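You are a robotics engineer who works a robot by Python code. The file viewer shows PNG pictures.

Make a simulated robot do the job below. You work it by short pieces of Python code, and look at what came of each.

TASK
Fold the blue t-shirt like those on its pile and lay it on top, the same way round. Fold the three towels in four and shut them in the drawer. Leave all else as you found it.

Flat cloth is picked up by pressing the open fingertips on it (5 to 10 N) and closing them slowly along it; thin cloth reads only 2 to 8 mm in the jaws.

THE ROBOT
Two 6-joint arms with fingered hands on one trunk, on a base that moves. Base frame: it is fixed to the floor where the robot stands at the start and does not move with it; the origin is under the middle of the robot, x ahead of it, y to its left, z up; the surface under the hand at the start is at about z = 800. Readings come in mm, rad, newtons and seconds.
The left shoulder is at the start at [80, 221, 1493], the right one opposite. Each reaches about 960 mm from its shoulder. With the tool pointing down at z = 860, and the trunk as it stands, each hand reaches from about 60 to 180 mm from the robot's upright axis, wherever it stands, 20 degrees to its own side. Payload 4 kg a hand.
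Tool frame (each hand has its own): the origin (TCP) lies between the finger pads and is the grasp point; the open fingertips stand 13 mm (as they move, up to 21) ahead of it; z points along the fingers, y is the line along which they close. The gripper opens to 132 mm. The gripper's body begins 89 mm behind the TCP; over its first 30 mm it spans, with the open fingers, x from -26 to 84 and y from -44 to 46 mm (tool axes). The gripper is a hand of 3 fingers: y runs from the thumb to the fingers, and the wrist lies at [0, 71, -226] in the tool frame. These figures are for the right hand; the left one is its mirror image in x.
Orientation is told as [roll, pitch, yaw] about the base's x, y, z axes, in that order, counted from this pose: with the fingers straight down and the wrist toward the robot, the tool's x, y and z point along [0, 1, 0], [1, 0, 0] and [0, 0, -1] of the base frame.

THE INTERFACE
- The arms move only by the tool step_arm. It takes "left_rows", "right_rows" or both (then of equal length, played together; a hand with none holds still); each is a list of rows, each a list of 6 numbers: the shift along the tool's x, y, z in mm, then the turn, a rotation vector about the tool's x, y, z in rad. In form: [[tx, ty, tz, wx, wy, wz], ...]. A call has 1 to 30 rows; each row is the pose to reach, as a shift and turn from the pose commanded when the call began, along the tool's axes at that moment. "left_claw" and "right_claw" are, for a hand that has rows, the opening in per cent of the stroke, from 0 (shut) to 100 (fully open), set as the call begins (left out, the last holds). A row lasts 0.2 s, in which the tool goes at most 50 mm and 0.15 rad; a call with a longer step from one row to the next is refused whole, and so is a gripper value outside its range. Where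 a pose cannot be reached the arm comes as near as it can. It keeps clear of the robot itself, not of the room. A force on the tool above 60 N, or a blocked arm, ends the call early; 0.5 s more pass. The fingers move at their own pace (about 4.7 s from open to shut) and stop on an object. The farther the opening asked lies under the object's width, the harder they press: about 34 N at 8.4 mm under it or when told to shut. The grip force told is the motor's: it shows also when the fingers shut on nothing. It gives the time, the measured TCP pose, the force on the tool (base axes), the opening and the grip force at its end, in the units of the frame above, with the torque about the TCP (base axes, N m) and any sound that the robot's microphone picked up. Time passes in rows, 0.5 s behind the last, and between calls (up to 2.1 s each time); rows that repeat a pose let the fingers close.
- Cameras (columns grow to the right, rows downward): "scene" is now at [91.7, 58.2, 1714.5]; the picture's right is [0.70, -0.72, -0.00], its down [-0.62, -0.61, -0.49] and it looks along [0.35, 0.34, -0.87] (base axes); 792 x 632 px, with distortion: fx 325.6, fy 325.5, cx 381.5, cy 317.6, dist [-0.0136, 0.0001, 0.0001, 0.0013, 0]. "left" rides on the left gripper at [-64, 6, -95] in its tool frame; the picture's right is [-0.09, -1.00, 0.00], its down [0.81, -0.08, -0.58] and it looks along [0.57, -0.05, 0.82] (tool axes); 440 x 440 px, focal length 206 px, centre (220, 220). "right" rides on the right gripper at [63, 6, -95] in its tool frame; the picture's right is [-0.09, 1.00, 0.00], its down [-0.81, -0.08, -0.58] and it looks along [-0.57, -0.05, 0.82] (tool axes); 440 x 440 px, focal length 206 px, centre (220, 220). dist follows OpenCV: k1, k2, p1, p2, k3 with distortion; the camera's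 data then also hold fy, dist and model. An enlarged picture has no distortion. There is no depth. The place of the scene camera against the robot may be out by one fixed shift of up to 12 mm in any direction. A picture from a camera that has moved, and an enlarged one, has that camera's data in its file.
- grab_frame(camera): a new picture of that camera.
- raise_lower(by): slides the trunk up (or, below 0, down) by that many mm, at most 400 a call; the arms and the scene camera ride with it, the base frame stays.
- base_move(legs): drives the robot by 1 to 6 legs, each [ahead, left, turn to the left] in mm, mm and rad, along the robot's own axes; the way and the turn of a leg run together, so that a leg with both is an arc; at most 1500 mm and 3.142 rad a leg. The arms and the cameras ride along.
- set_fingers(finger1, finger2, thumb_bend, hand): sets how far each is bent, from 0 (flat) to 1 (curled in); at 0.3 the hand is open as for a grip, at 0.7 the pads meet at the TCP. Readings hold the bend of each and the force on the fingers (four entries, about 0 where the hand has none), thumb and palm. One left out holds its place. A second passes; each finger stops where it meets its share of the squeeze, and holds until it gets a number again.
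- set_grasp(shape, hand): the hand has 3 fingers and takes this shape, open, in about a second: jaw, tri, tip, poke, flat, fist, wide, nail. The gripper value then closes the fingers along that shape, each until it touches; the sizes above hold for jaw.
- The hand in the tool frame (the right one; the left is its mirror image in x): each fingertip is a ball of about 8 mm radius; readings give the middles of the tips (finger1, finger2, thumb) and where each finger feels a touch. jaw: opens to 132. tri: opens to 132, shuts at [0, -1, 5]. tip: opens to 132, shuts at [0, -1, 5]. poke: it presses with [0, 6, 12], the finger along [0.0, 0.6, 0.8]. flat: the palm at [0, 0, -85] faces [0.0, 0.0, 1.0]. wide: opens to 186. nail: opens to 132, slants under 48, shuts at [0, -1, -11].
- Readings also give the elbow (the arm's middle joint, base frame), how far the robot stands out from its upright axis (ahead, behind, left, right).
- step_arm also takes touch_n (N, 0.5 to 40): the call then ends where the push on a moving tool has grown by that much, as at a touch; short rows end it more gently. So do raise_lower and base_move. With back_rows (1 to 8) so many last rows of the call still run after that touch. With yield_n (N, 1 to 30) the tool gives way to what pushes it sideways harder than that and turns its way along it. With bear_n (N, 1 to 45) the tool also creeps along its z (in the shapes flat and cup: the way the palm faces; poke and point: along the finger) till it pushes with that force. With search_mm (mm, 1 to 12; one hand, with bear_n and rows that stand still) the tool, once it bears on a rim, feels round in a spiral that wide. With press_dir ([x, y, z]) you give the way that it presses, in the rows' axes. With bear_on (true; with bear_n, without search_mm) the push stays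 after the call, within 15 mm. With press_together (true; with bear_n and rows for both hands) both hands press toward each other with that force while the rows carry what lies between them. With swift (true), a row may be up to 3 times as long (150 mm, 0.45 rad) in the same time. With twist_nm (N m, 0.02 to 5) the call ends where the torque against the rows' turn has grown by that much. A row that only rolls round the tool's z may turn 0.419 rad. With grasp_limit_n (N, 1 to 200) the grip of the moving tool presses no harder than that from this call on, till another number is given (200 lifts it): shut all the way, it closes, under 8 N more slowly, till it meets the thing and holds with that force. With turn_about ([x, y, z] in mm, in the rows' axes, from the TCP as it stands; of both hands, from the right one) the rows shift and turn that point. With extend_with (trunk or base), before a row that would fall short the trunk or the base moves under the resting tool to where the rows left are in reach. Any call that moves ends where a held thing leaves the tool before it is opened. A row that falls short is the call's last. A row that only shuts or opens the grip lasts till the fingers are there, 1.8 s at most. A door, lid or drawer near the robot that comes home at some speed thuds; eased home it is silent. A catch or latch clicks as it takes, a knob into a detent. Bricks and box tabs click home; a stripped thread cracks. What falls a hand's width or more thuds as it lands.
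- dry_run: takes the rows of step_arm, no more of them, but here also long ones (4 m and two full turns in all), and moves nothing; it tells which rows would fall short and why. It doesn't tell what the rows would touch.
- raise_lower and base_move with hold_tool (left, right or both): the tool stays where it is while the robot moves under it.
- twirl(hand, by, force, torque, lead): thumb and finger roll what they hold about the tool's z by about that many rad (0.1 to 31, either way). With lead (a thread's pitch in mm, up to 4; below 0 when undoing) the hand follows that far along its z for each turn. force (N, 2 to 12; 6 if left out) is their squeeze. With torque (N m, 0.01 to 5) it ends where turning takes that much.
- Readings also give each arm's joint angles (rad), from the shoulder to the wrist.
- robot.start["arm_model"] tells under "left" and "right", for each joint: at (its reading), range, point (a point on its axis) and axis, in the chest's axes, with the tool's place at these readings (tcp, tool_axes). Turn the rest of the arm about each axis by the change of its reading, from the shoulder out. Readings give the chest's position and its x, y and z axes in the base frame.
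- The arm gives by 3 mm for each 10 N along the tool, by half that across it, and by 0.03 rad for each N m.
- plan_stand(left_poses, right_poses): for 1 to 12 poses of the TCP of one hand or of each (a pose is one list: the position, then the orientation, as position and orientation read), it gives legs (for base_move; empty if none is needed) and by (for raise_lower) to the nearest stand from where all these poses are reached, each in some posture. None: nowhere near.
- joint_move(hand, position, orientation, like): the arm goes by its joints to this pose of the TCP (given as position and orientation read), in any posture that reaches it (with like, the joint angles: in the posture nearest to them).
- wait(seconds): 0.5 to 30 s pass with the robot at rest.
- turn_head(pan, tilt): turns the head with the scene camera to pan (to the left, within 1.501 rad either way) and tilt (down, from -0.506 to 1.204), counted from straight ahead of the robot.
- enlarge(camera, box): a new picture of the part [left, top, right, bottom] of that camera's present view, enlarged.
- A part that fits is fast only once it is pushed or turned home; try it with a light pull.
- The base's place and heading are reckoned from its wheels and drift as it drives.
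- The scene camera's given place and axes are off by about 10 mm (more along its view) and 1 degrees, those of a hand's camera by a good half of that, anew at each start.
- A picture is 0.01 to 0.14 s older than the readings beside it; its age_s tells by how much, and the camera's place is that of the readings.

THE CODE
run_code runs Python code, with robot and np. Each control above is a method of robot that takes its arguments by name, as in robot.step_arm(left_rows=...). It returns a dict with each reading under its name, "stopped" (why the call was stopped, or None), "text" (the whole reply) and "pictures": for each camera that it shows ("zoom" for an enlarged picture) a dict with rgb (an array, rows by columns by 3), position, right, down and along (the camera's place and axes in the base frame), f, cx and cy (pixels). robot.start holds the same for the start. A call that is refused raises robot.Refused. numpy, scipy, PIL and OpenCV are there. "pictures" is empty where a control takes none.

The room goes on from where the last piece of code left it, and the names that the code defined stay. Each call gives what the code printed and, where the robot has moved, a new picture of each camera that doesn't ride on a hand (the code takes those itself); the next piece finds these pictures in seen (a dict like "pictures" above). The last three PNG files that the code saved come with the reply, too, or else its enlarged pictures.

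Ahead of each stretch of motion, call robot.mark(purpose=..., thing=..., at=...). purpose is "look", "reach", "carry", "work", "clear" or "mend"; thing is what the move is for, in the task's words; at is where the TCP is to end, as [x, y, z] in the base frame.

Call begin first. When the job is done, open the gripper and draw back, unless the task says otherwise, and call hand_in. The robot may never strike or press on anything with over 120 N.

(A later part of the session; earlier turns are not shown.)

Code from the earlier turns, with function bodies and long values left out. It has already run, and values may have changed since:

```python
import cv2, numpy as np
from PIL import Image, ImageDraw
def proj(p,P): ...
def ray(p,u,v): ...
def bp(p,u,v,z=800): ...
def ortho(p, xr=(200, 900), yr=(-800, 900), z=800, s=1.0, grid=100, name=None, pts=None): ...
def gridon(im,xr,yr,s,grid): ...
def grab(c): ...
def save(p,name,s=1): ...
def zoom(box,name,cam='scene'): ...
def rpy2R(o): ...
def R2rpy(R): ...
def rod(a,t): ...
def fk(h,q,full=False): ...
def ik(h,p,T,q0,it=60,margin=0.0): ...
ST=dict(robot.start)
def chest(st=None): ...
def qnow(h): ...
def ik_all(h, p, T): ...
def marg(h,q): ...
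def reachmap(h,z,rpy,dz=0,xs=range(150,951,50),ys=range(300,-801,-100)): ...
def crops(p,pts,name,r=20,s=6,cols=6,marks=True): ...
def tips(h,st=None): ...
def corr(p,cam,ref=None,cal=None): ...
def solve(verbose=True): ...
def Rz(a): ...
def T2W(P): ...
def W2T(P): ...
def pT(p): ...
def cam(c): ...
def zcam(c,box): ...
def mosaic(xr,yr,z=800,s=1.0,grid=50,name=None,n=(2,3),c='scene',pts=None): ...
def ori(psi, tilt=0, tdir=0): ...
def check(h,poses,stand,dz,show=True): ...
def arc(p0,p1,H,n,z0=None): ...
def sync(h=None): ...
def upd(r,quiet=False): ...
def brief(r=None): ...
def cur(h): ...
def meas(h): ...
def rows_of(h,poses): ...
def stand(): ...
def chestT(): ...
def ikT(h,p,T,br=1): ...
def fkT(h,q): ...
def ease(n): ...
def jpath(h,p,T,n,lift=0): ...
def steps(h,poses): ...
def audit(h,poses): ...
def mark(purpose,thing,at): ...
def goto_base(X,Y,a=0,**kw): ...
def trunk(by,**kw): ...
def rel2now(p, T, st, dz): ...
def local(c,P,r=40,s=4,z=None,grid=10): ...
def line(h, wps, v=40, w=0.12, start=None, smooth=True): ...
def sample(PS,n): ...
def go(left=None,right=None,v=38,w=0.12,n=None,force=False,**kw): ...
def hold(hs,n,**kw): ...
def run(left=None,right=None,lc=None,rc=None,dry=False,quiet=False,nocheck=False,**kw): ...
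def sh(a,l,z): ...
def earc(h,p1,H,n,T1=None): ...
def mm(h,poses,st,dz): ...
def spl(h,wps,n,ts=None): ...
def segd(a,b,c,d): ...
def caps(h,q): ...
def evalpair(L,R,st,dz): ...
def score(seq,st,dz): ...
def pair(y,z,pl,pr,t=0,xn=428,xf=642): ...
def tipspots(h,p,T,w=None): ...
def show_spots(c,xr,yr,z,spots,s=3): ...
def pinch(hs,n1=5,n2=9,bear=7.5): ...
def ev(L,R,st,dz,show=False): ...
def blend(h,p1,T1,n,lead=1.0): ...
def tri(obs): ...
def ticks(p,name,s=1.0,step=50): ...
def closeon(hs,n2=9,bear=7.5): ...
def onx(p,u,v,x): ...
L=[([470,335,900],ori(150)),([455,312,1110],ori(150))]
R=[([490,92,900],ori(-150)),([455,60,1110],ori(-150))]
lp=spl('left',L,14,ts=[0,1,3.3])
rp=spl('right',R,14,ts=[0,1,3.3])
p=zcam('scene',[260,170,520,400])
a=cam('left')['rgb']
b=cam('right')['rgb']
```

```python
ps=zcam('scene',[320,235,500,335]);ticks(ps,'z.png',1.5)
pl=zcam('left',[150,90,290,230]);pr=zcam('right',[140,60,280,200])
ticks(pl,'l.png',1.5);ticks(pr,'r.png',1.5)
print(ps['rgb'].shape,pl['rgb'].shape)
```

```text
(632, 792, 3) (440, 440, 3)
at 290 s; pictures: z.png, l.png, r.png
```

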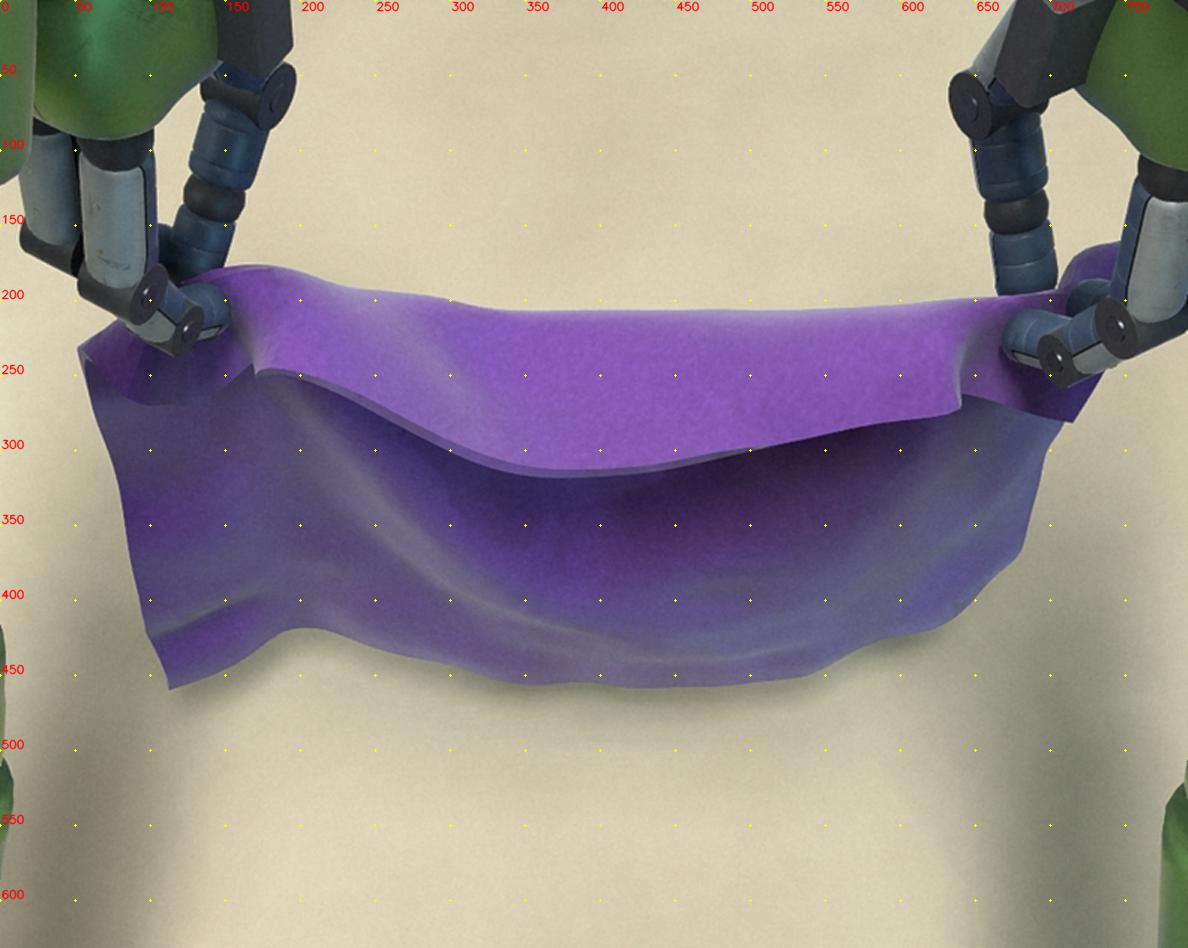

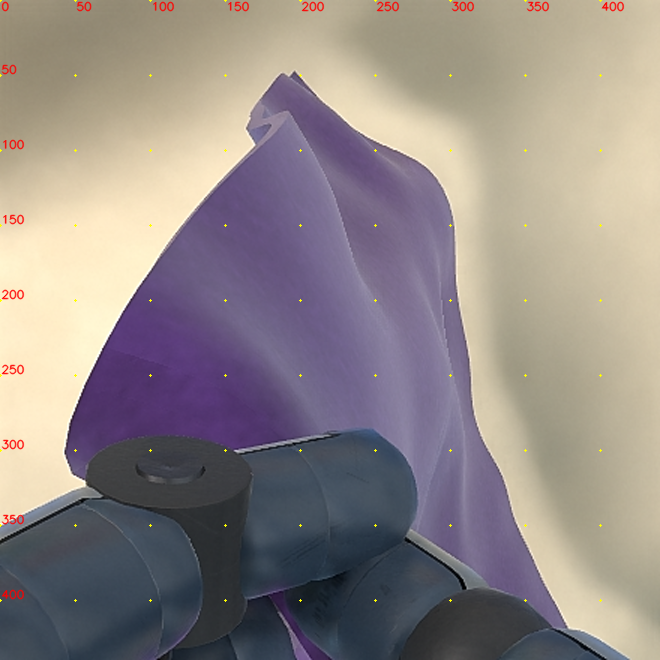

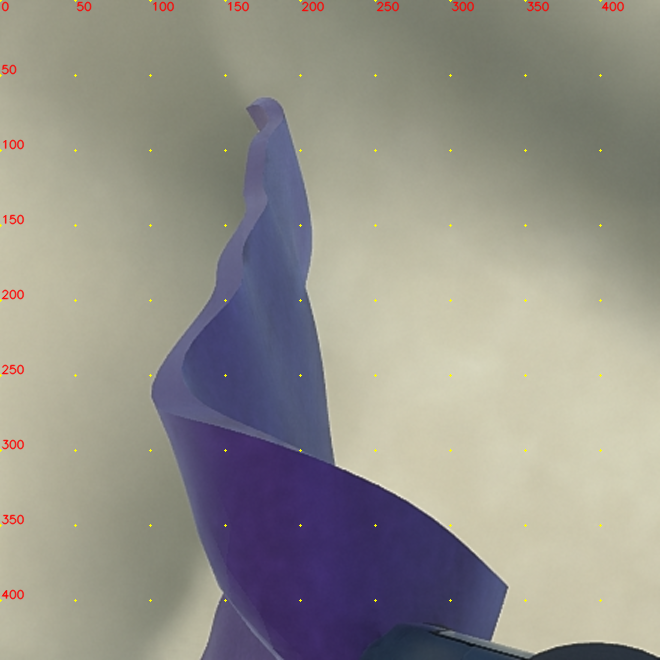

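```python
print('C',tri([(ps,(681,366)),(pr,(175,66))]))
for uv in [(197,48),(166,83),(190,75)]:
    print('D',uv,tri([(ps,(113,459)),(pl,uv)]))
print('Btop',tri([(ps,(716,281)),(pr,(338,391))]))
for z in (802,830,860): print(z,[np.round(bp(ps,u,v,z)).tolist() for u,v in[(113,459),(200,418),(400,456),(540,450),(681,366)]])
print([np.round(bp(ps,u,v,1090)).tolist() for u,v in[(55,235),(100,268),(170,248),(380,316),(640,272),(716,281)]])
```

```text
C (array([504.15,  12.87, 900.01]), [2.7, 2.7])
D (197, 48) (array([455.13, 341.79, 849.48]), [0.1, 0.1])
D (166, 83) (array([438.85, 337.27, 879.53]), [0.2, 0.2])
D (190, 75) (array([447.6 , 336.85, 865.51]), [2.7, 2.7])
Btop (array([ 438.63,   43.32, 1072.66]), [1.5, 1.5])
802 [[481.0, 350.0, 802.0], [513.0, 296.0, 802.0], [490.0, 166.0, 802.0], [498.0, 77.0, 802.0], [566.0, -18.0, 802.0]]
830 [[466.0, 345.0, 830.0], [497.0, 293.0, 830.0], [475.0, 168.0, 830.0], [483.0, 82.0, 830.0], [548.0, -10.0, 830.0]]
860 [[449.0, 340.0, 860.0], [480.0, 291.0, 860.0], [458.0, 170.0, 860.0], [466.0, 87.0, 860.0], [528.0, -1.0, 860.0]]
[[439.0, 341.0, 1090.0], [421.0, 318.0, 1090.0], [434.0, 288.0, 1090.0], [401.0, 195.0, 1090.0], [429.0, 81.0, 1090.0], [425.0, 48.0, 1090.0]]
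at 290 s; pictures: none, as the robot has not moved
```

```python
def pair(ws,yc,half,psiL=150,psiR=-150):
    L=[([x,yc+half,z],ori(psiL)) for x,z in ws];R=[([x,yc-half,z],ori(psiR)) for x,z in ws];return L,R
L,R=pair([(472,1066),(530,1025),(595,955),(655,895)],186,128)
mark('work','purple towel',L[-1][0])
ts=[0,1,2.3,4,5.6]
lp=spl('left',L,16,ts=ts);rp=spl('right',R,16,ts=ts)
audit('left',lp);audit('right',rp)
run(lp,rp)
mosaic((380,780),(-50,450),s=2,name='m.png',n=(2,2))
a=cam('left')['rgb'];b=cam('right')['rgb']
Image.fromarray(np.hstack([a,b])).resize((1584,792),Image.LANCZOS).save('h.png')
```

```text
left n 16 steps [24.41  0.  ] min margin 0.03 at 0 min z 895 elbow z 1057
right n 16 steps [24.41  0.  ] min margin 0.11 at 0 min z 895 elbow z 1053
t=293.7 stopped=None
  left p=[655.1, 314.4, 892.4] F=[0.1, -0.7, 0.7] w=0.0 g=34.2 ff=[0.0, 0.0, 0.0, 0.1, 0.0, 0.0] q=[-0.16, 0.57, 1.15, 0.27, -1.08, 2.72]
  right p=[654.6, 58.3, 893.9] F=[0.1, 0.0, 0.4] w=3.5 g=33.9 ff=[0.0, 0.0, 0.1, 0.0, 0.0, 0.0] q=[-0.04, 0.54, 1.2, 0.34, -1.13, 2.61]
  TEXT: left joints allow a turn about the tool's z of: [1.396, -0.175] | right joints allow a turn about the tool's z of: [0.175, -1.396]
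at 294 s; pictures: scene, m.png, h.png
```

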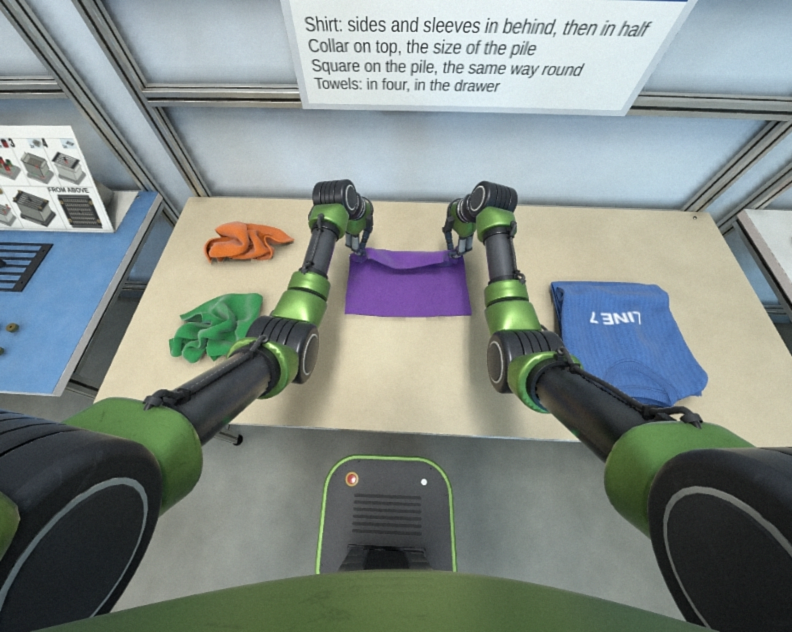

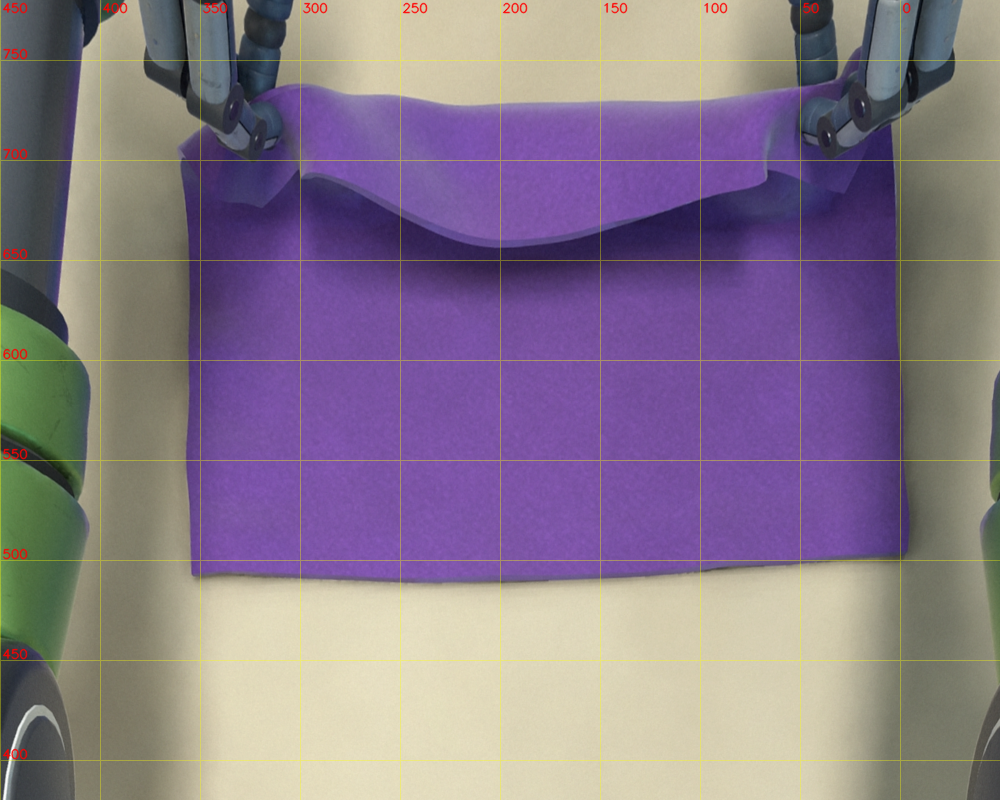

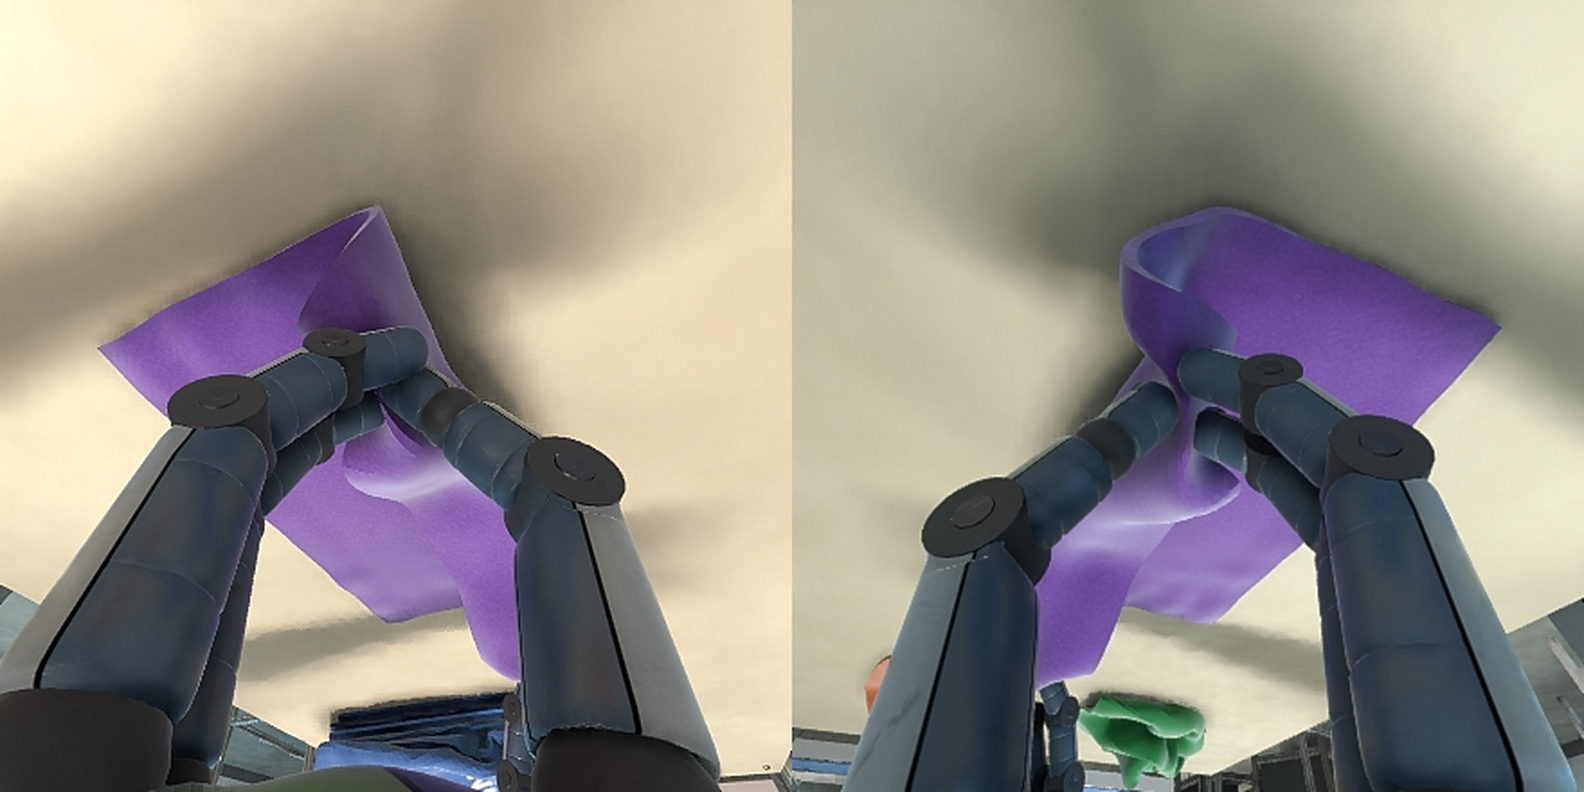

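```python
ws=[(622,894),(586,866),(558,840),(549,824)]
L=[([x,y,z],ori(150)) for (x,z),y in zip(ws,[312,309,307,306])]
R=[([x+d,y,z],ori(-150)) for (x,z),y,d in zip(ws,[52,46,42,41],[5,9,10,10])]
mark('work','purple towel',L[-1][0])
ts=[0,1,2.3,3.5,4.3]
lp=spl('left',L,10,ts=ts);rp=spl('right',R,10,ts=ts)
audit('left',lp);audit('right',rp)
run(lp,rp)
mosaic((420,720),(-50,420),s=2.5,z=806,name='m.png',n=(2,2))
a=cam('left')['rgb'];b=cam('right')['rgb']
Image.fromarray(np.hstack([a,b])).resize((1584,792),Image.LANCZOS).save('h.png')
```

```text
left n 10 steps [20.06  0.  ] min margin 0.24 at 6 min z 824 elbow z 1050
right n 10 steps [19.19  0.  ] min margin 0.38 at 2 min z 824 elbow z 1049
t=296.2 stopped=None
  left p=[548.9, 305.8, 823.9] F=[0.9, -0.4, 2.6] w=0.0 g=34.1 ff=[0.0, 0.1, 0.0, 0.0, 0.0, 0.0] q=[-0.21, 0.26, 1.43, 0.24, -1.03, 2.77]
  right p=[559.1, 40.9, 824.5] F=[1.0, 0.0, 2.0] w=3.5 g=33.7 ff=[0.1, 0.0, 0.0, 0.0, 0.0, 0.1] q=[-0.01, 0.25, 1.44, 0.37, -1.08, 2.56]
  TEXT: left joints allow a turn about the tool's z of: [2.269, -0.175] | right joints allow a turn about the tool's z of: [0.349, -1.92]
at 296 s; pictures: scene, m.png, h.png
```

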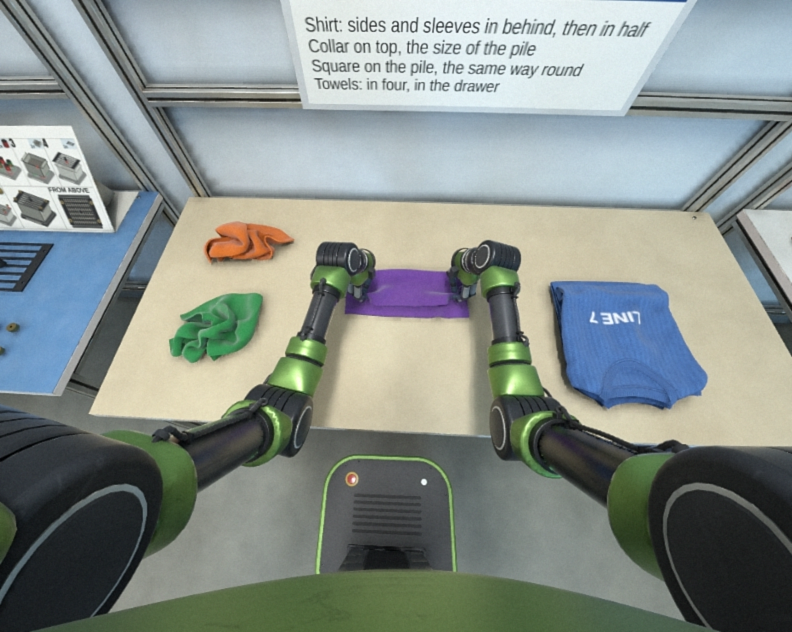

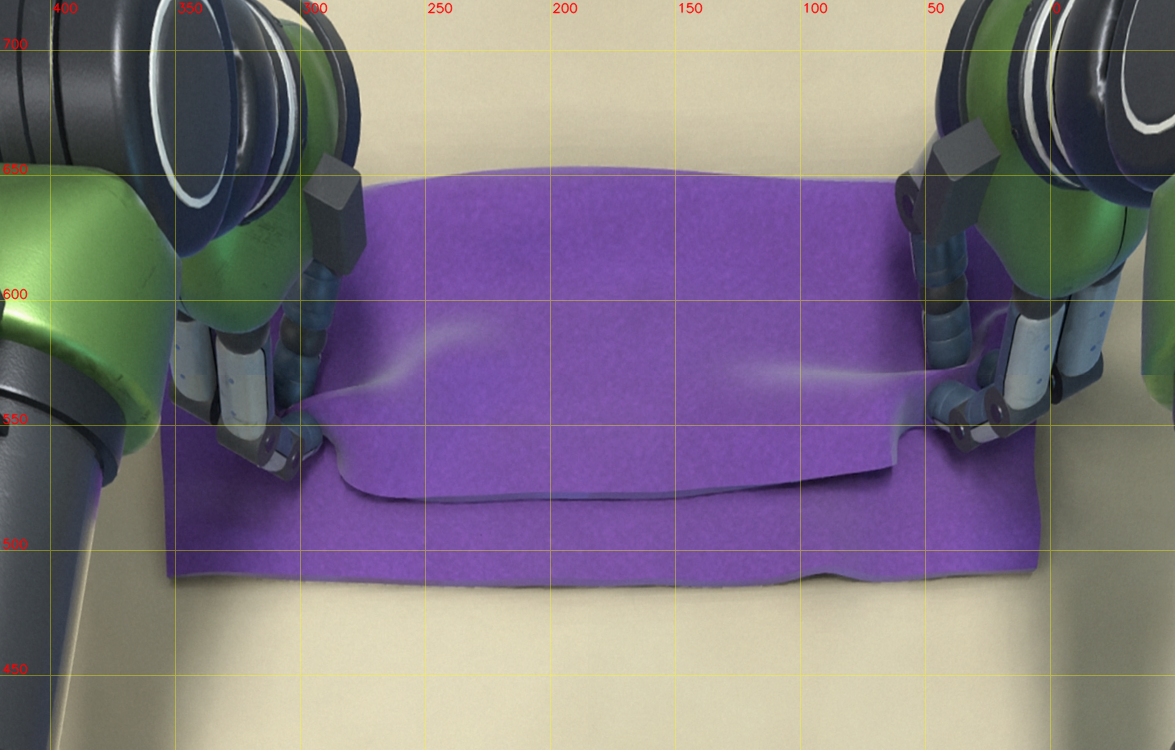

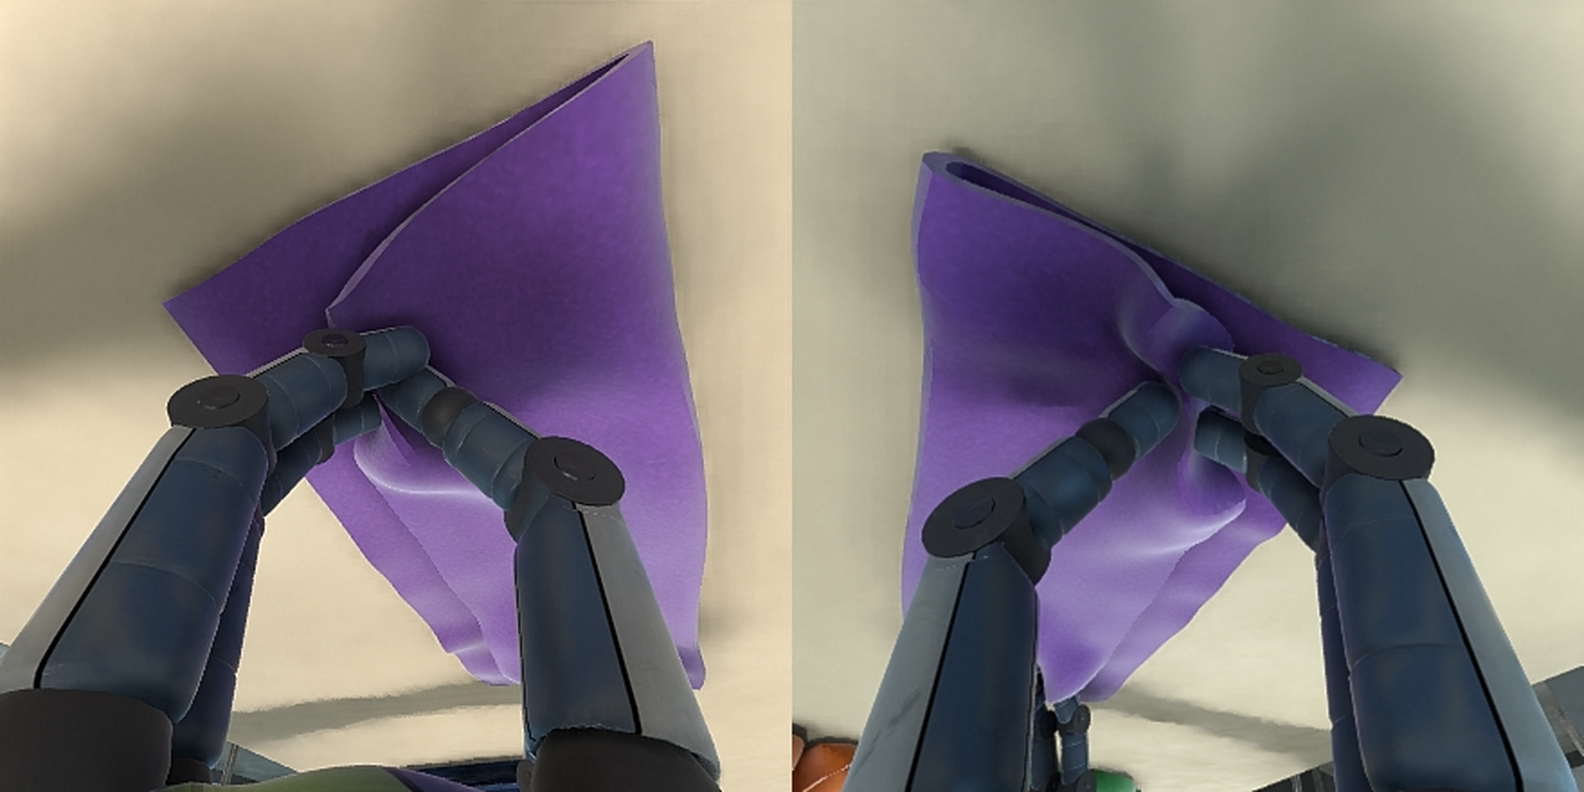

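```python
L=[([549,306,852],ori(150)),([533,308,850],ori(150)),([523,309,824],ori(150))]
R=[([558,41,852],ori(-150)),([540,42,850],ori(-150)),([528,43,824],ori(-150))]
mark('work','purple towel',L[-1][0])
run(spl('left',L,7),spl('right',R,7))
mosaic((420,720),(-50,420),s=2.5,z=806,name='m.png',n=(2,2))
a=cam('left')['rgb'];b=cam('right')['rgb']
Image.fromarray(np.hstack([a,b])).resize((1584,792),Image.LANCZOS).save('h.png')
```

```text
t=298.2 stopped=None
  left p=[522.5, 308.7, 823.3] F=[0.7, -0.2, 3.2] w=0.0 g=34.0 ff=[0.0, 0.1, 0.0, 0.0, 0.0, 0.0] q=[-0.21, 0.19, 1.52, 0.23, -1.05, 2.78]
  right p=[527.7, 43.1, 823.9] F=[0.5, -0.2, 2.1] w=3.5 g=33.9 ff=[0.0, 0.1, 0.1, 0.0, 0.0, 0.0] q=[-0.02, 0.17, 1.55, 0.36, -1.11, 2.58]
  TEXT: left joints allow a turn about the tool's z of: [1.92, -0.175] | right joints allow a turn about the tool's z of: [0.175, -1.745]
at 298 s; pictures: scene, m.png, h.png
```

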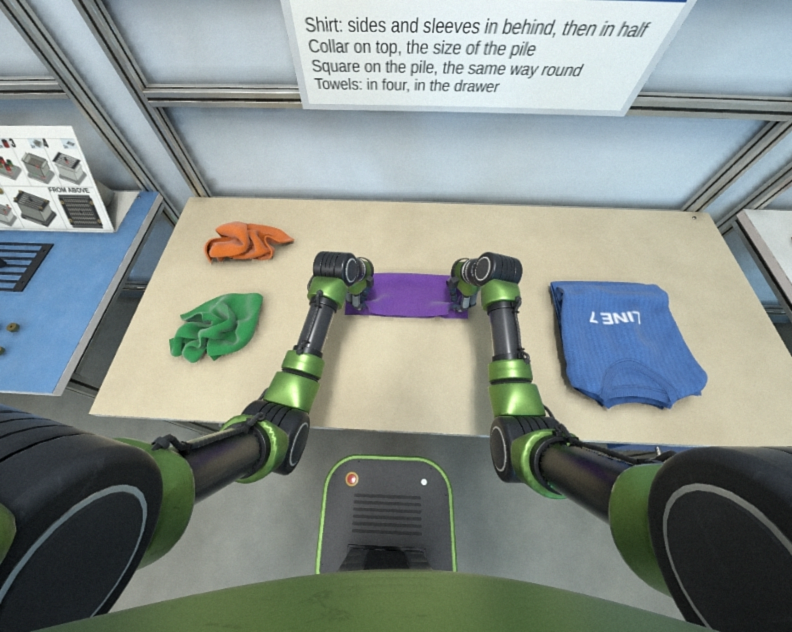

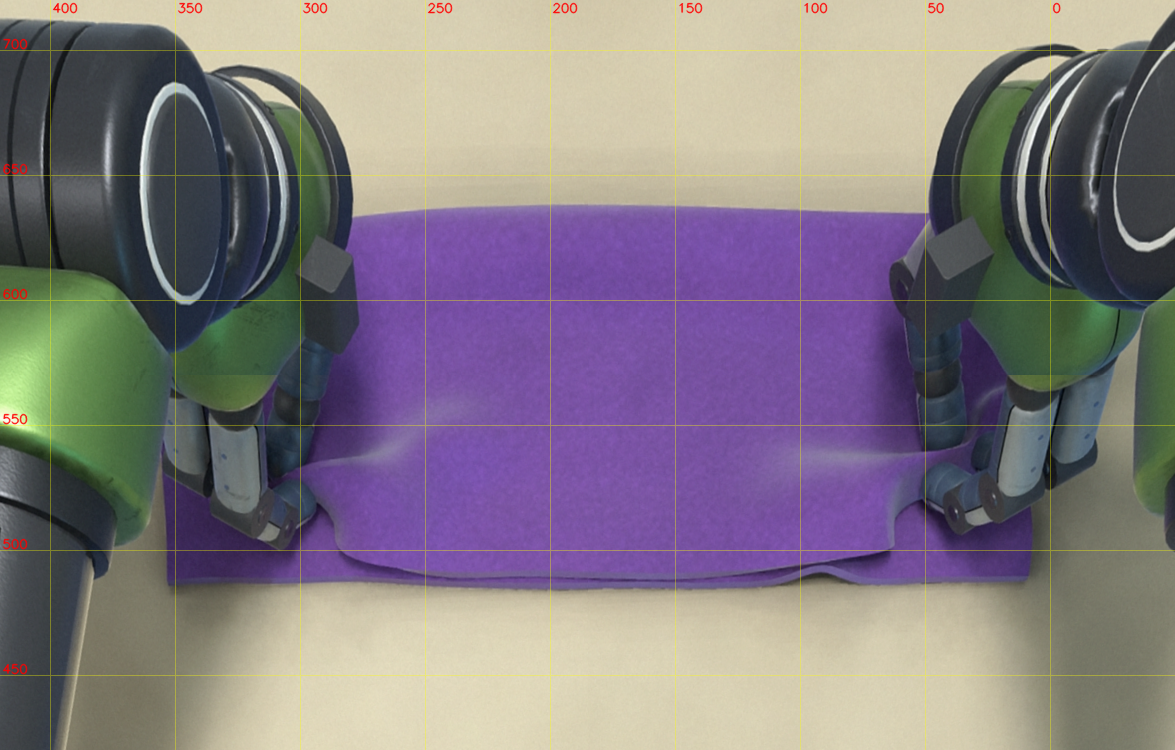

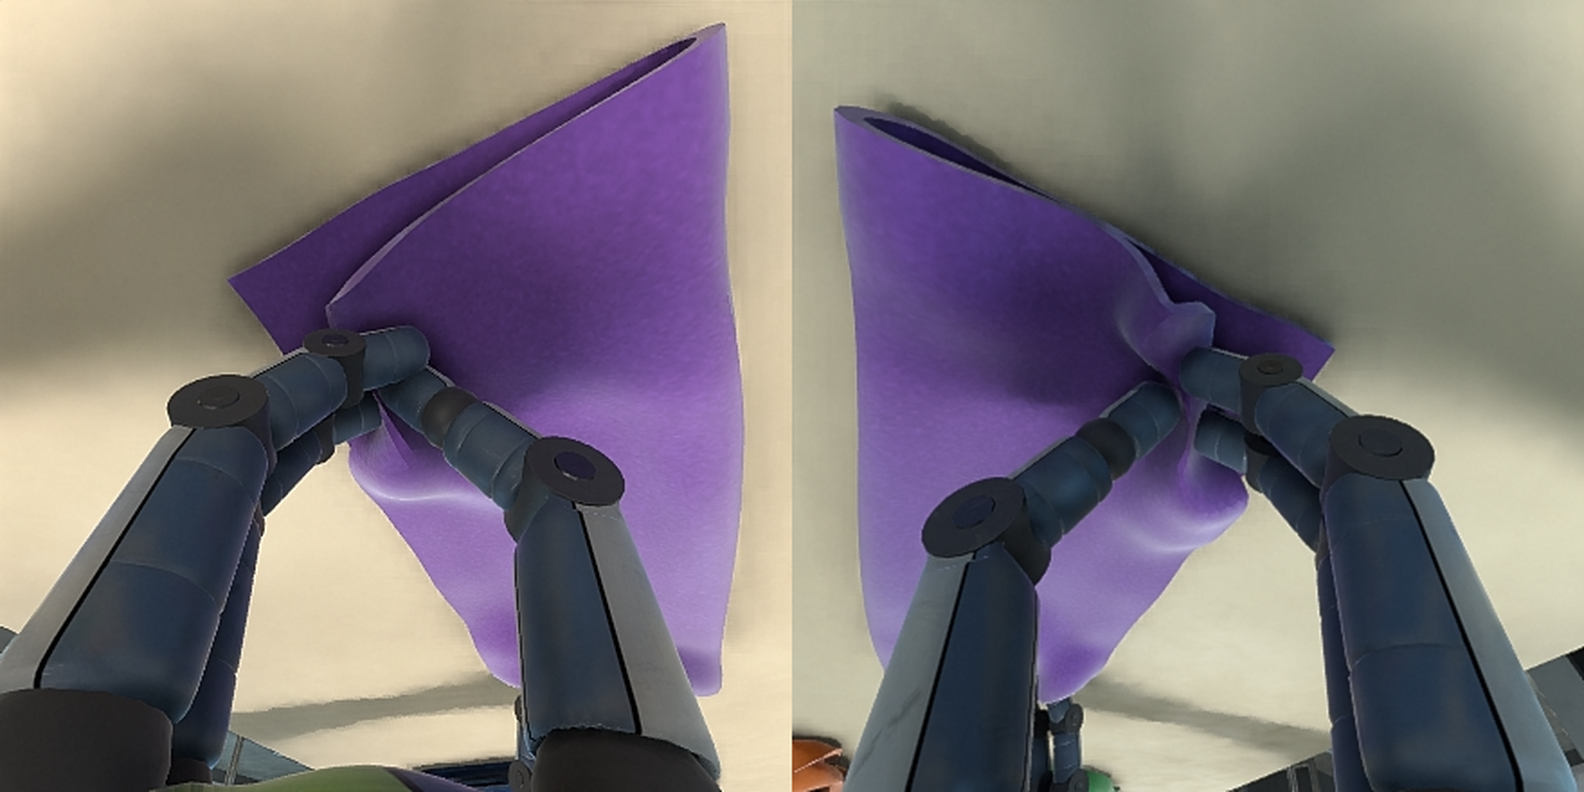

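```python
def release(hs,d=14,dz=0,op=29,n=7,up=60,nup=4,extra=None):
    P={}
    for h in hs:
        p,T=cur(h);y=T[:,1].copy();y[2]=0;y/=np.linalg.norm(y)
        P[h]=[(p+y*d*(i+1)/n+[0,0,dz*(i+1)/n],T) for i in range(n)]
        e=P[h][-1][0]
        P[h]+=[(e+[0,0,up*t],T) for t in ease(nup)]
    mark('clear',extra or 'towel',P[hs[0]][-1][0])
    return run(P.get('left'),P.get('right'),lc=op if 'left' in hs else None,rc=op if 'right' in hs else None)
release(['left','right'],d=14,dz=1,extra='purple towel')
mosaic((420,720),(-50,420),s=2.5,z=806,name='m.png',n=(2,2))
a=cam('left')['rgb'];b=cam('right')['rgb']
Image.fromarray(np.hstack([a,b])).resize((1584,792),Image.LANCZOS).save('h.png')
```

```text
t=301.0 stopped=None
  left p=[510.5, 316.0, 883.2] F=[-0.1, -0.3, -0.3] w=39.4 g=0.1 ff=[0.0, 0.1, 0.1, 0.0, 0.0, 0.0] q=[-0.2, 0.17, 1.72, 0.22, -1.23, 2.81]
  right p=[515.6, 36.1, 883.8] F=[0.6, 0.2, 0.0] w=40.0 g=0.1 ff=[0.1, 0.1, 0.0, 0.0, 0.1, 0.0] q=[-0.0, 0.15, 1.74, 0.34, -1.28, 2.63]
  TEXT: left joints allow a turn about the tool's z of: [1.571, -0.175] | right joints allow a turn about the tool's z of: [0.175, -1.396]
at 301 s; pictures: scene, m.png, h.png
```

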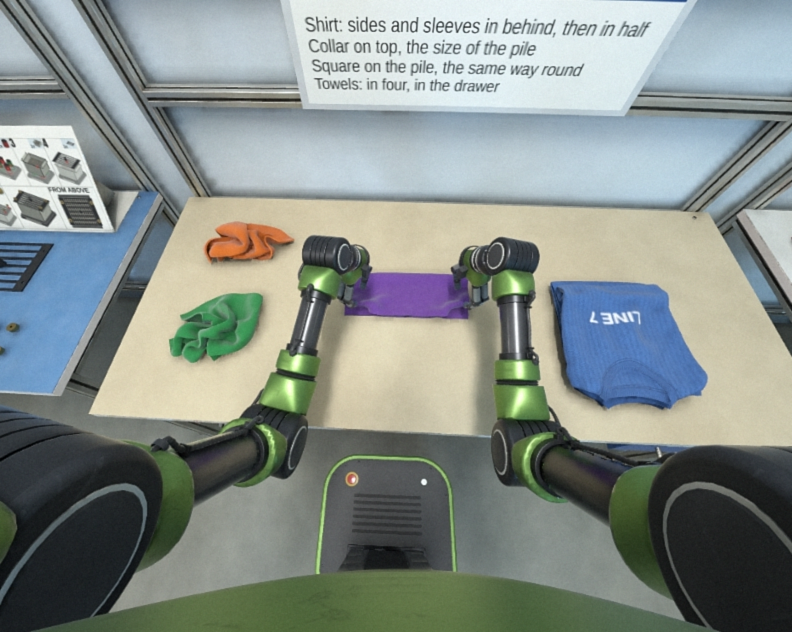

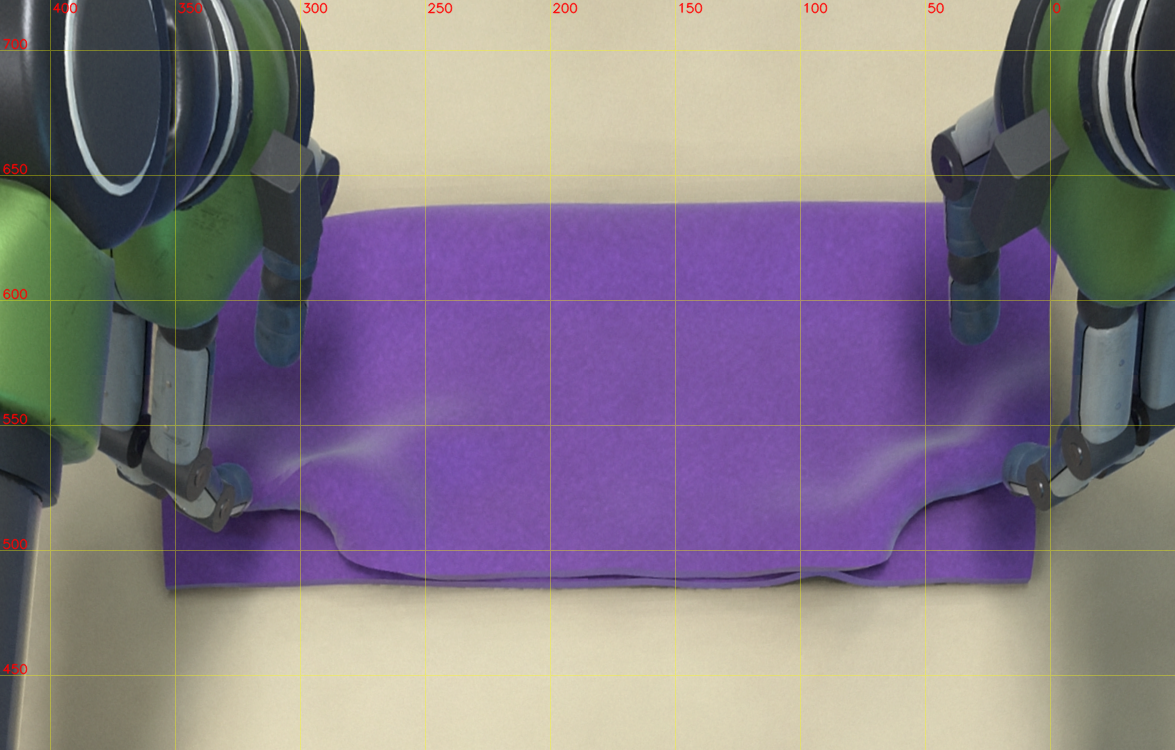

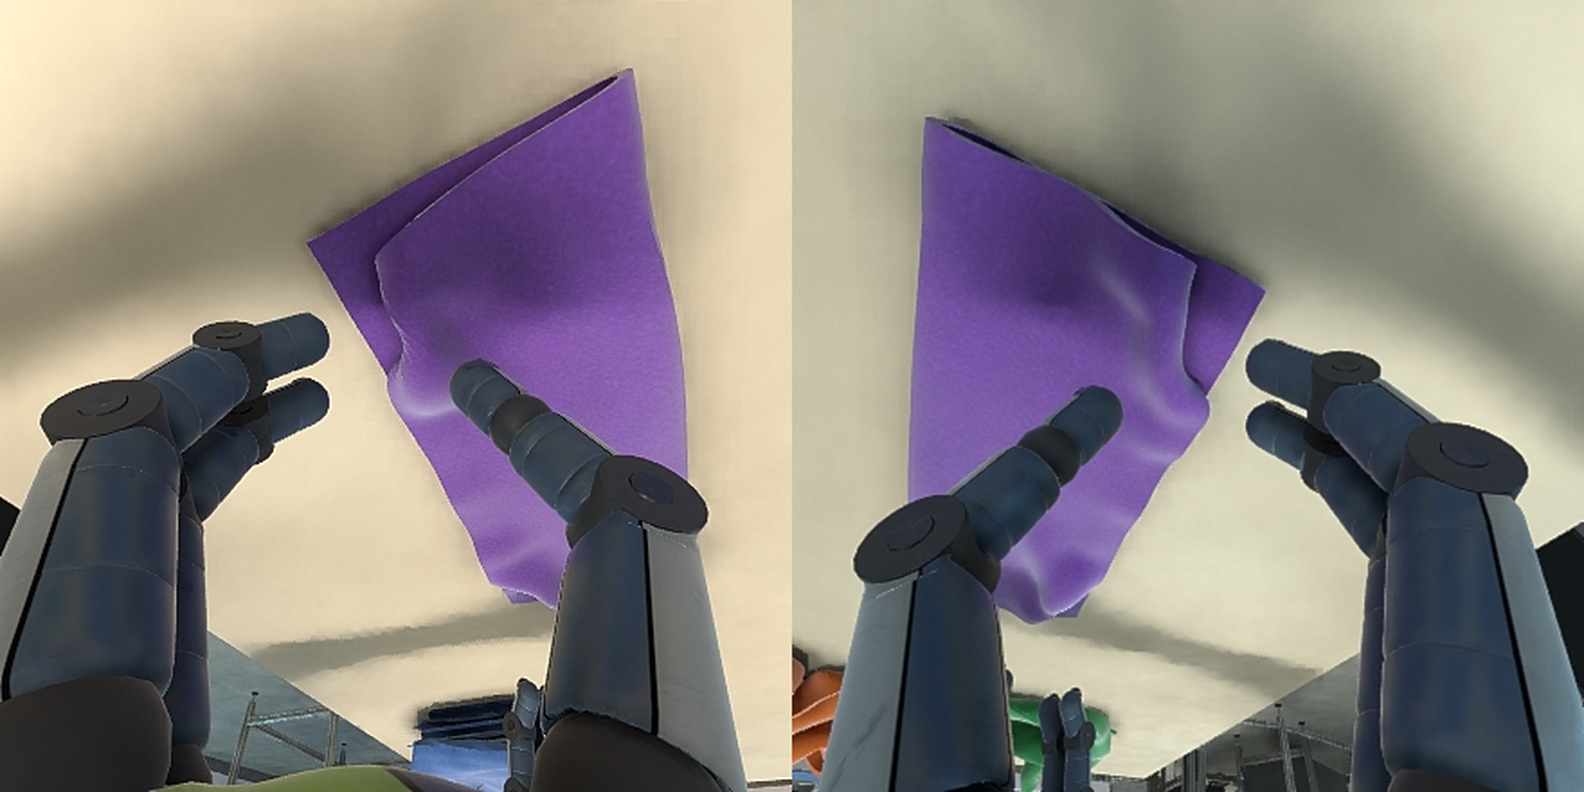

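```python
pd0=zcam('scene',[590,410,740,500]);ticks(pd0,'z.png',1.5)
print(robot.start['arm_model']['right'])
print({k:v for k,v in ST.items() if 'stand' in k or 'chest' in k or 'base' in k or 'axis' in k})
print(ST['text'] if 'text' in ST else '')
```

```text
{'at': [-0.38397, 0.69796, 0.0, 0.67789, 0.27122, -2.02319, 0.41574], 'range': [[-1.8675, 1.8675], [-1.15192, 2.16421], [0.0, 0.0], [0.03491, 2.56563], [-2.86234, 2.86234], [-2.00713, 2.00713], [-3.00197, 3.00197]], 'point': [[75.2, -223.5, 103.6], [75.5, -223.3, 0.0], [142.8, -196.1, -85.9], [326.7, -121.7, -262.0], [419.6, -84.1, -320.1], [631.3, 1.5, -364.4], [586.4, 1.6, -418.1]], 'axis': [[0.003, 0.0016, -1.0], [0.3747, -0.9272, -0.0004], [0.0, 0.0, 0.0], [0.3747, -0.9272, -0.0004], [0.9102, 0.3679, -0.1904], [0.3136, -0.9123, -0.2634], [-0.6412, 0.0011, -0.7674]], 'slides': [False, False, False, False, False, False, False], 'tcp': [561.0, 2.3, -590.1], 'tool_axes': [[-0.0041, 1.0, 0.0049], [1.0, 0.0041, 0.0021], [0.002, 0.0049, -1.0]]}
{'stands out': [640.0, 290.0, 300.0, 290.0], 'chest position': [-82.3, 208.1, 1402.2], 'chest axes': [[0.9924, 0.1234, -0.0024], [-0.1234, 0.9924, 0.0002], [0.0024, 0.0001, 1.0]]}
clock: 301.0
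left_position: [469.0, 374.8, 883.2]
left_orientation: [0.003, -0.005, 2.737]
left_ft_force: [-0.1, -0.3, -0.3]
left_ft_torque: [0.02, -0.01, 0.0]
left_grip_width: 39.4
left_gripper_force: 0.1
left_shape: jaw
left_bend: [0.59, 0.58, 0.58]
left_finger forces: [0.0, 0.1, 0.1, 0.0, 0.0, 0.0]
left_fingertips: [[-12.3, 27.0, 4.6], [11.3, 27.3, 4.5], [-0.1, -28.7, 3.5]]
left_joint angles: [-0.202, 0.171, 0.0, 1.719, 0.222, -1.23, 2.813]
left_elbow: [67.0, 429.0, 1039.0]
right_position: [507.6, 97.6, 883.8]
right_orientation: [-0.003, 0.002, -2.492]
right_ft_force: [0.6, 0.2, 0.0]
right_ft_torque: [-0.04, 0.09, 0.0]
right_grip_width: 40.0
right_gripper_force: 0.1
right_shape: jaw
right_bend: [0.58, 0.58, 0.58]
right_finger forces: [0.1, 0.1, 0.0, 0.0, 0.1, 0.0]
right_fingertips: [[11.7, 27.8, 4.7], [-11.1, 28.6, 5.4], [0.0, -28.0, 4.2]]
right_joint angles: [-0.005, 0.154, 0.0, 1.742, 0.344, -1.279, 2.627]
right_elbow: [115.0, 11.0, 1038.0]
left joints allow a turn about the tool's z of: [1.571, -0.175]
right joints allow a turn about the tool's z of: [0.175, -1.396]
trunk travel left (down, up): [-655.0, 185.0]
robot x, y, heading: [-82.3, 206.0, 0.125]
stands out: [640.0, 290.0, 300.0, 290.0]
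chest position: [-82.3, 208.1, 1402.2]
chest axes: [[0.9924, 0.1234, -0.0024], [-0.1234, 0.9924, 0.0002], [0.0024, 0.0001, 1.0]]
head pan, tilt: [0.051, 1.098]
at 301 s; pictures: z.png
```

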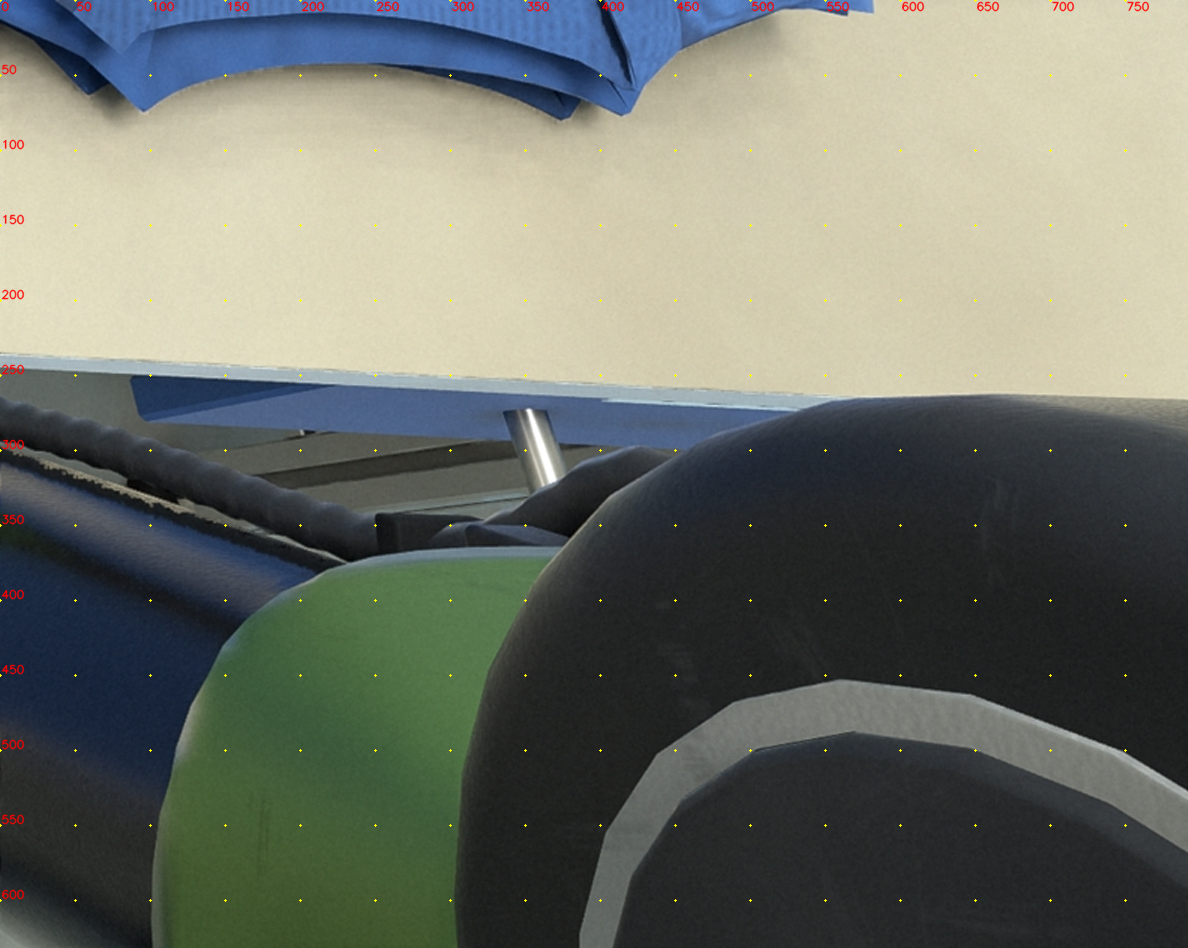

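```python
def qs(h,p,T,st,dz,br=1):
    c=np.array([st[0],st[1],1492.+dz]);C=Rz(st[2]);s=ik_all(h,C.T@(np.array(p,float)-c),C.T@T)
    return s[br] if s else None
def mq(h,q):
    if q is None: return -9
    return min(marg(h,q),(q[2]-0.45)/2,q[1]+0.45,abs(q[4])-0.15)
H=np.array([150,-522,720.])
res=[]
for X in(-300,-200,-100,0,60):
  for Y in(-100,-50,0,50,100):
    for a in(0,-0.3,-0.6,-0.9):
      for dz in(-90,-150):
        for psi in(0,180):
          for tilt in(55,70,85):
            T=ori(psi,tilt,0)
            for br in(0,1):
              m=min(mq('right',qs('right',H+d,T,(X,Y,a),dz,br)) for d in([0,0,0],[-150,0,0],[-300,0,0]))
              if m>0.1:
                  mp=max(mq('right',qs('right',[562,181,816],ori(ps),(X,Y,a),dz)) for ps in(-90,90))
                  res.append((round(m,2),round(mp,2),X,Y,a,dz,psi,tilt,br))
print(len(res))
for r in sorted(res,reverse=True)[:15]:print(r)
print()
for r in sorted(res,key=lambda r:-min(r[0],r[1]))[:15]:print(r)
```

```text
369
(np.float64(0.44), -9, -100, 100, -0.6, -150, 0, 55, 1)
(np.float64(0.42), -9, -100, 50, -0.9, -150, 0, 55, 1)
(np.float64(0.41), -9, 0, 50, -0.9, -150, 0, 55, 1)
(np.float64(0.4), -9, 60, 50, -0.9, -150, 0, 55, 1)
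(np.float64(0.4), -9, -100, 50, -0.6, -90, 0, 55, 1)
(np.float64(0.39), -9, 0, 100, -0.9, -150, 0, 55, 1)
(np.float64(0.39), -9, -100, 50, -0.6, -150, 0, 70, 1)
(np.float64(0.38), -9, -200, 50, -0.6, -150, 0, 70, 1)
(np.float64(0.37), -9, 60, 0, -0.9, -90, 0, 55, 1)
(np.float64(0.37), -9, 0, 100, -0.6, -150, 0, 55, 1)
(np.float64(0.37), -9, -100, 50, -0.9, -150, 0, 70, 1)
(np.float64(0.37), -9, -100, 0, -0.9, -90, 0, 55, 1)
(np.float64(0.36), -9, -100, 50, -0.6, -150, 0, 55, 1)
(np.float64(0.36), -9, -200, 50, -0.6, -150, 0, 55, 1)
(np.float64(0.36), -9, -300, 50, -0.3, -150, 0, 70, 1)

(np.float64(0.26), np.float64(0.21), 60, 100, -0.6, -150, 0, 55, 1)
(np.float64(0.2), np.float64(0.11), 60, 50, -0.6, -150, 0, 55, 1)
(np.float64(0.13), np.float64(0.11), 60, 50, -0.6, -150, 0, 70, 1)
(np.float64(0.14), np.float64(0.04), 60, 100, -0.6, -90, 0, 55, 1)
(np.float64(0.18), -9, -300, -100, -0.3, -90, 0, 85, 0)
(np.float64(0.18), -9, -300, -100, -0.3, -90, 0, 85, 1)
(np.float64(0.16), -9, -300, -100, -0.6, -90, 0, 85, 0)
(np.float64(0.16), -9, -300, -100, -0.6, -90, 0, 85, 1)
(np.float64(0.11), -9, -300, -100, -0.6, -90, 180, 55, 0)
(np.float64(0.11), -9, -300, -100, -0.6, -90, 180, 55, 1)
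(np.float64(0.13), -9, -300, -100, -0.6, -150, 180, 70, 0)
(np.float64(0.13), -9, -300, -100, -0.6, -150, 180, 70, 1)
(np.float64(0.15), -9, -300, -100, -0.9, -90, 0, 55, 1)
(np.float64(0.11), -9, -300, -100, -0.9, -90, 0, 70, 0)
(np.float64(0.11), -9, -300, -100, -0.9, -90, 0, 70, 1)
at 301 s; pictures: none, as the robot has not moved
```

```python
res=[]
for X in(-250,-200,-150,-100,-50,0):
  for Y in(-150,-100,-50,0,50):
    for a in(-0.8,-1.0,-1.2,-1.4,-1.57):
      for dz in(-90,-150,-200):
        st=(X,Y,a)
        ml=min(mq('left',qs('left',p,ori(0,t,0),st,dz)) for p,t in[([165,-425,900],0),([165,-605,900],0),([-30,-425,700],15),([-30,-605,700],15)])
        if ml<0.05: continue
        for tilt in(60,70,80):
            m=min(mq('right',qs('right',H+d,ori(0,tilt,0),st,dz,1)) for d in([0,0,0],[-150,0,0],[-300,0,0]))
            res.append((round(float(min(m,ml)),2),round(float(m),2),round(float(ml),2),X,Y,a,dz,tilt))
for r in sorted(res,reverse=True)[:25]:print(r)
```

```text
(0.11, 0.33, 0.11, 0, -100, -1.57, -90, 60)
(0.11, 0.27, 0.11, 0, -100, -1.57, -90, 70)
(0.11, 0.18, 0.11, 0, -100, -1.57, -90, 80)
(0.1, 0.19, 0.1, 0, -150, -1.2, -90, 80)
(0.1, 0.14, 0.1, 0, -150, -1.2, -90, 70)
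(0.1, 0.1, 0.1, 0, -150, -1.2, -90, 60)
(0.09, 0.35, 0.09, 0, -100, -1.4, -90, 70)
(0.09, 0.33, 0.09, 0, -100, -1.4, -90, 60)
(0.09, 0.29, 0.09, 0, -150, -1.4, -90, 80)
(0.09, 0.26, 0.09, 0, -100, -1.4, -90, 80)
(0.09, 0.23, 0.09, 0, -150, -1.4, -90, 70)
(0.09, 0.21, 0.09, 0, -150, -1.4, -90, 60)
(0.05, 0.23, 0.05, 0, -50, -1.57, -90, 60)
(0.05, 0.16, 0.05, 0, -50, -1.57, -90, 70)
(0.0, 0.0, 0.05, 0, -50, -1.57, -90, 80)
at 301 s; pictures: none, as the robot has not moved
```

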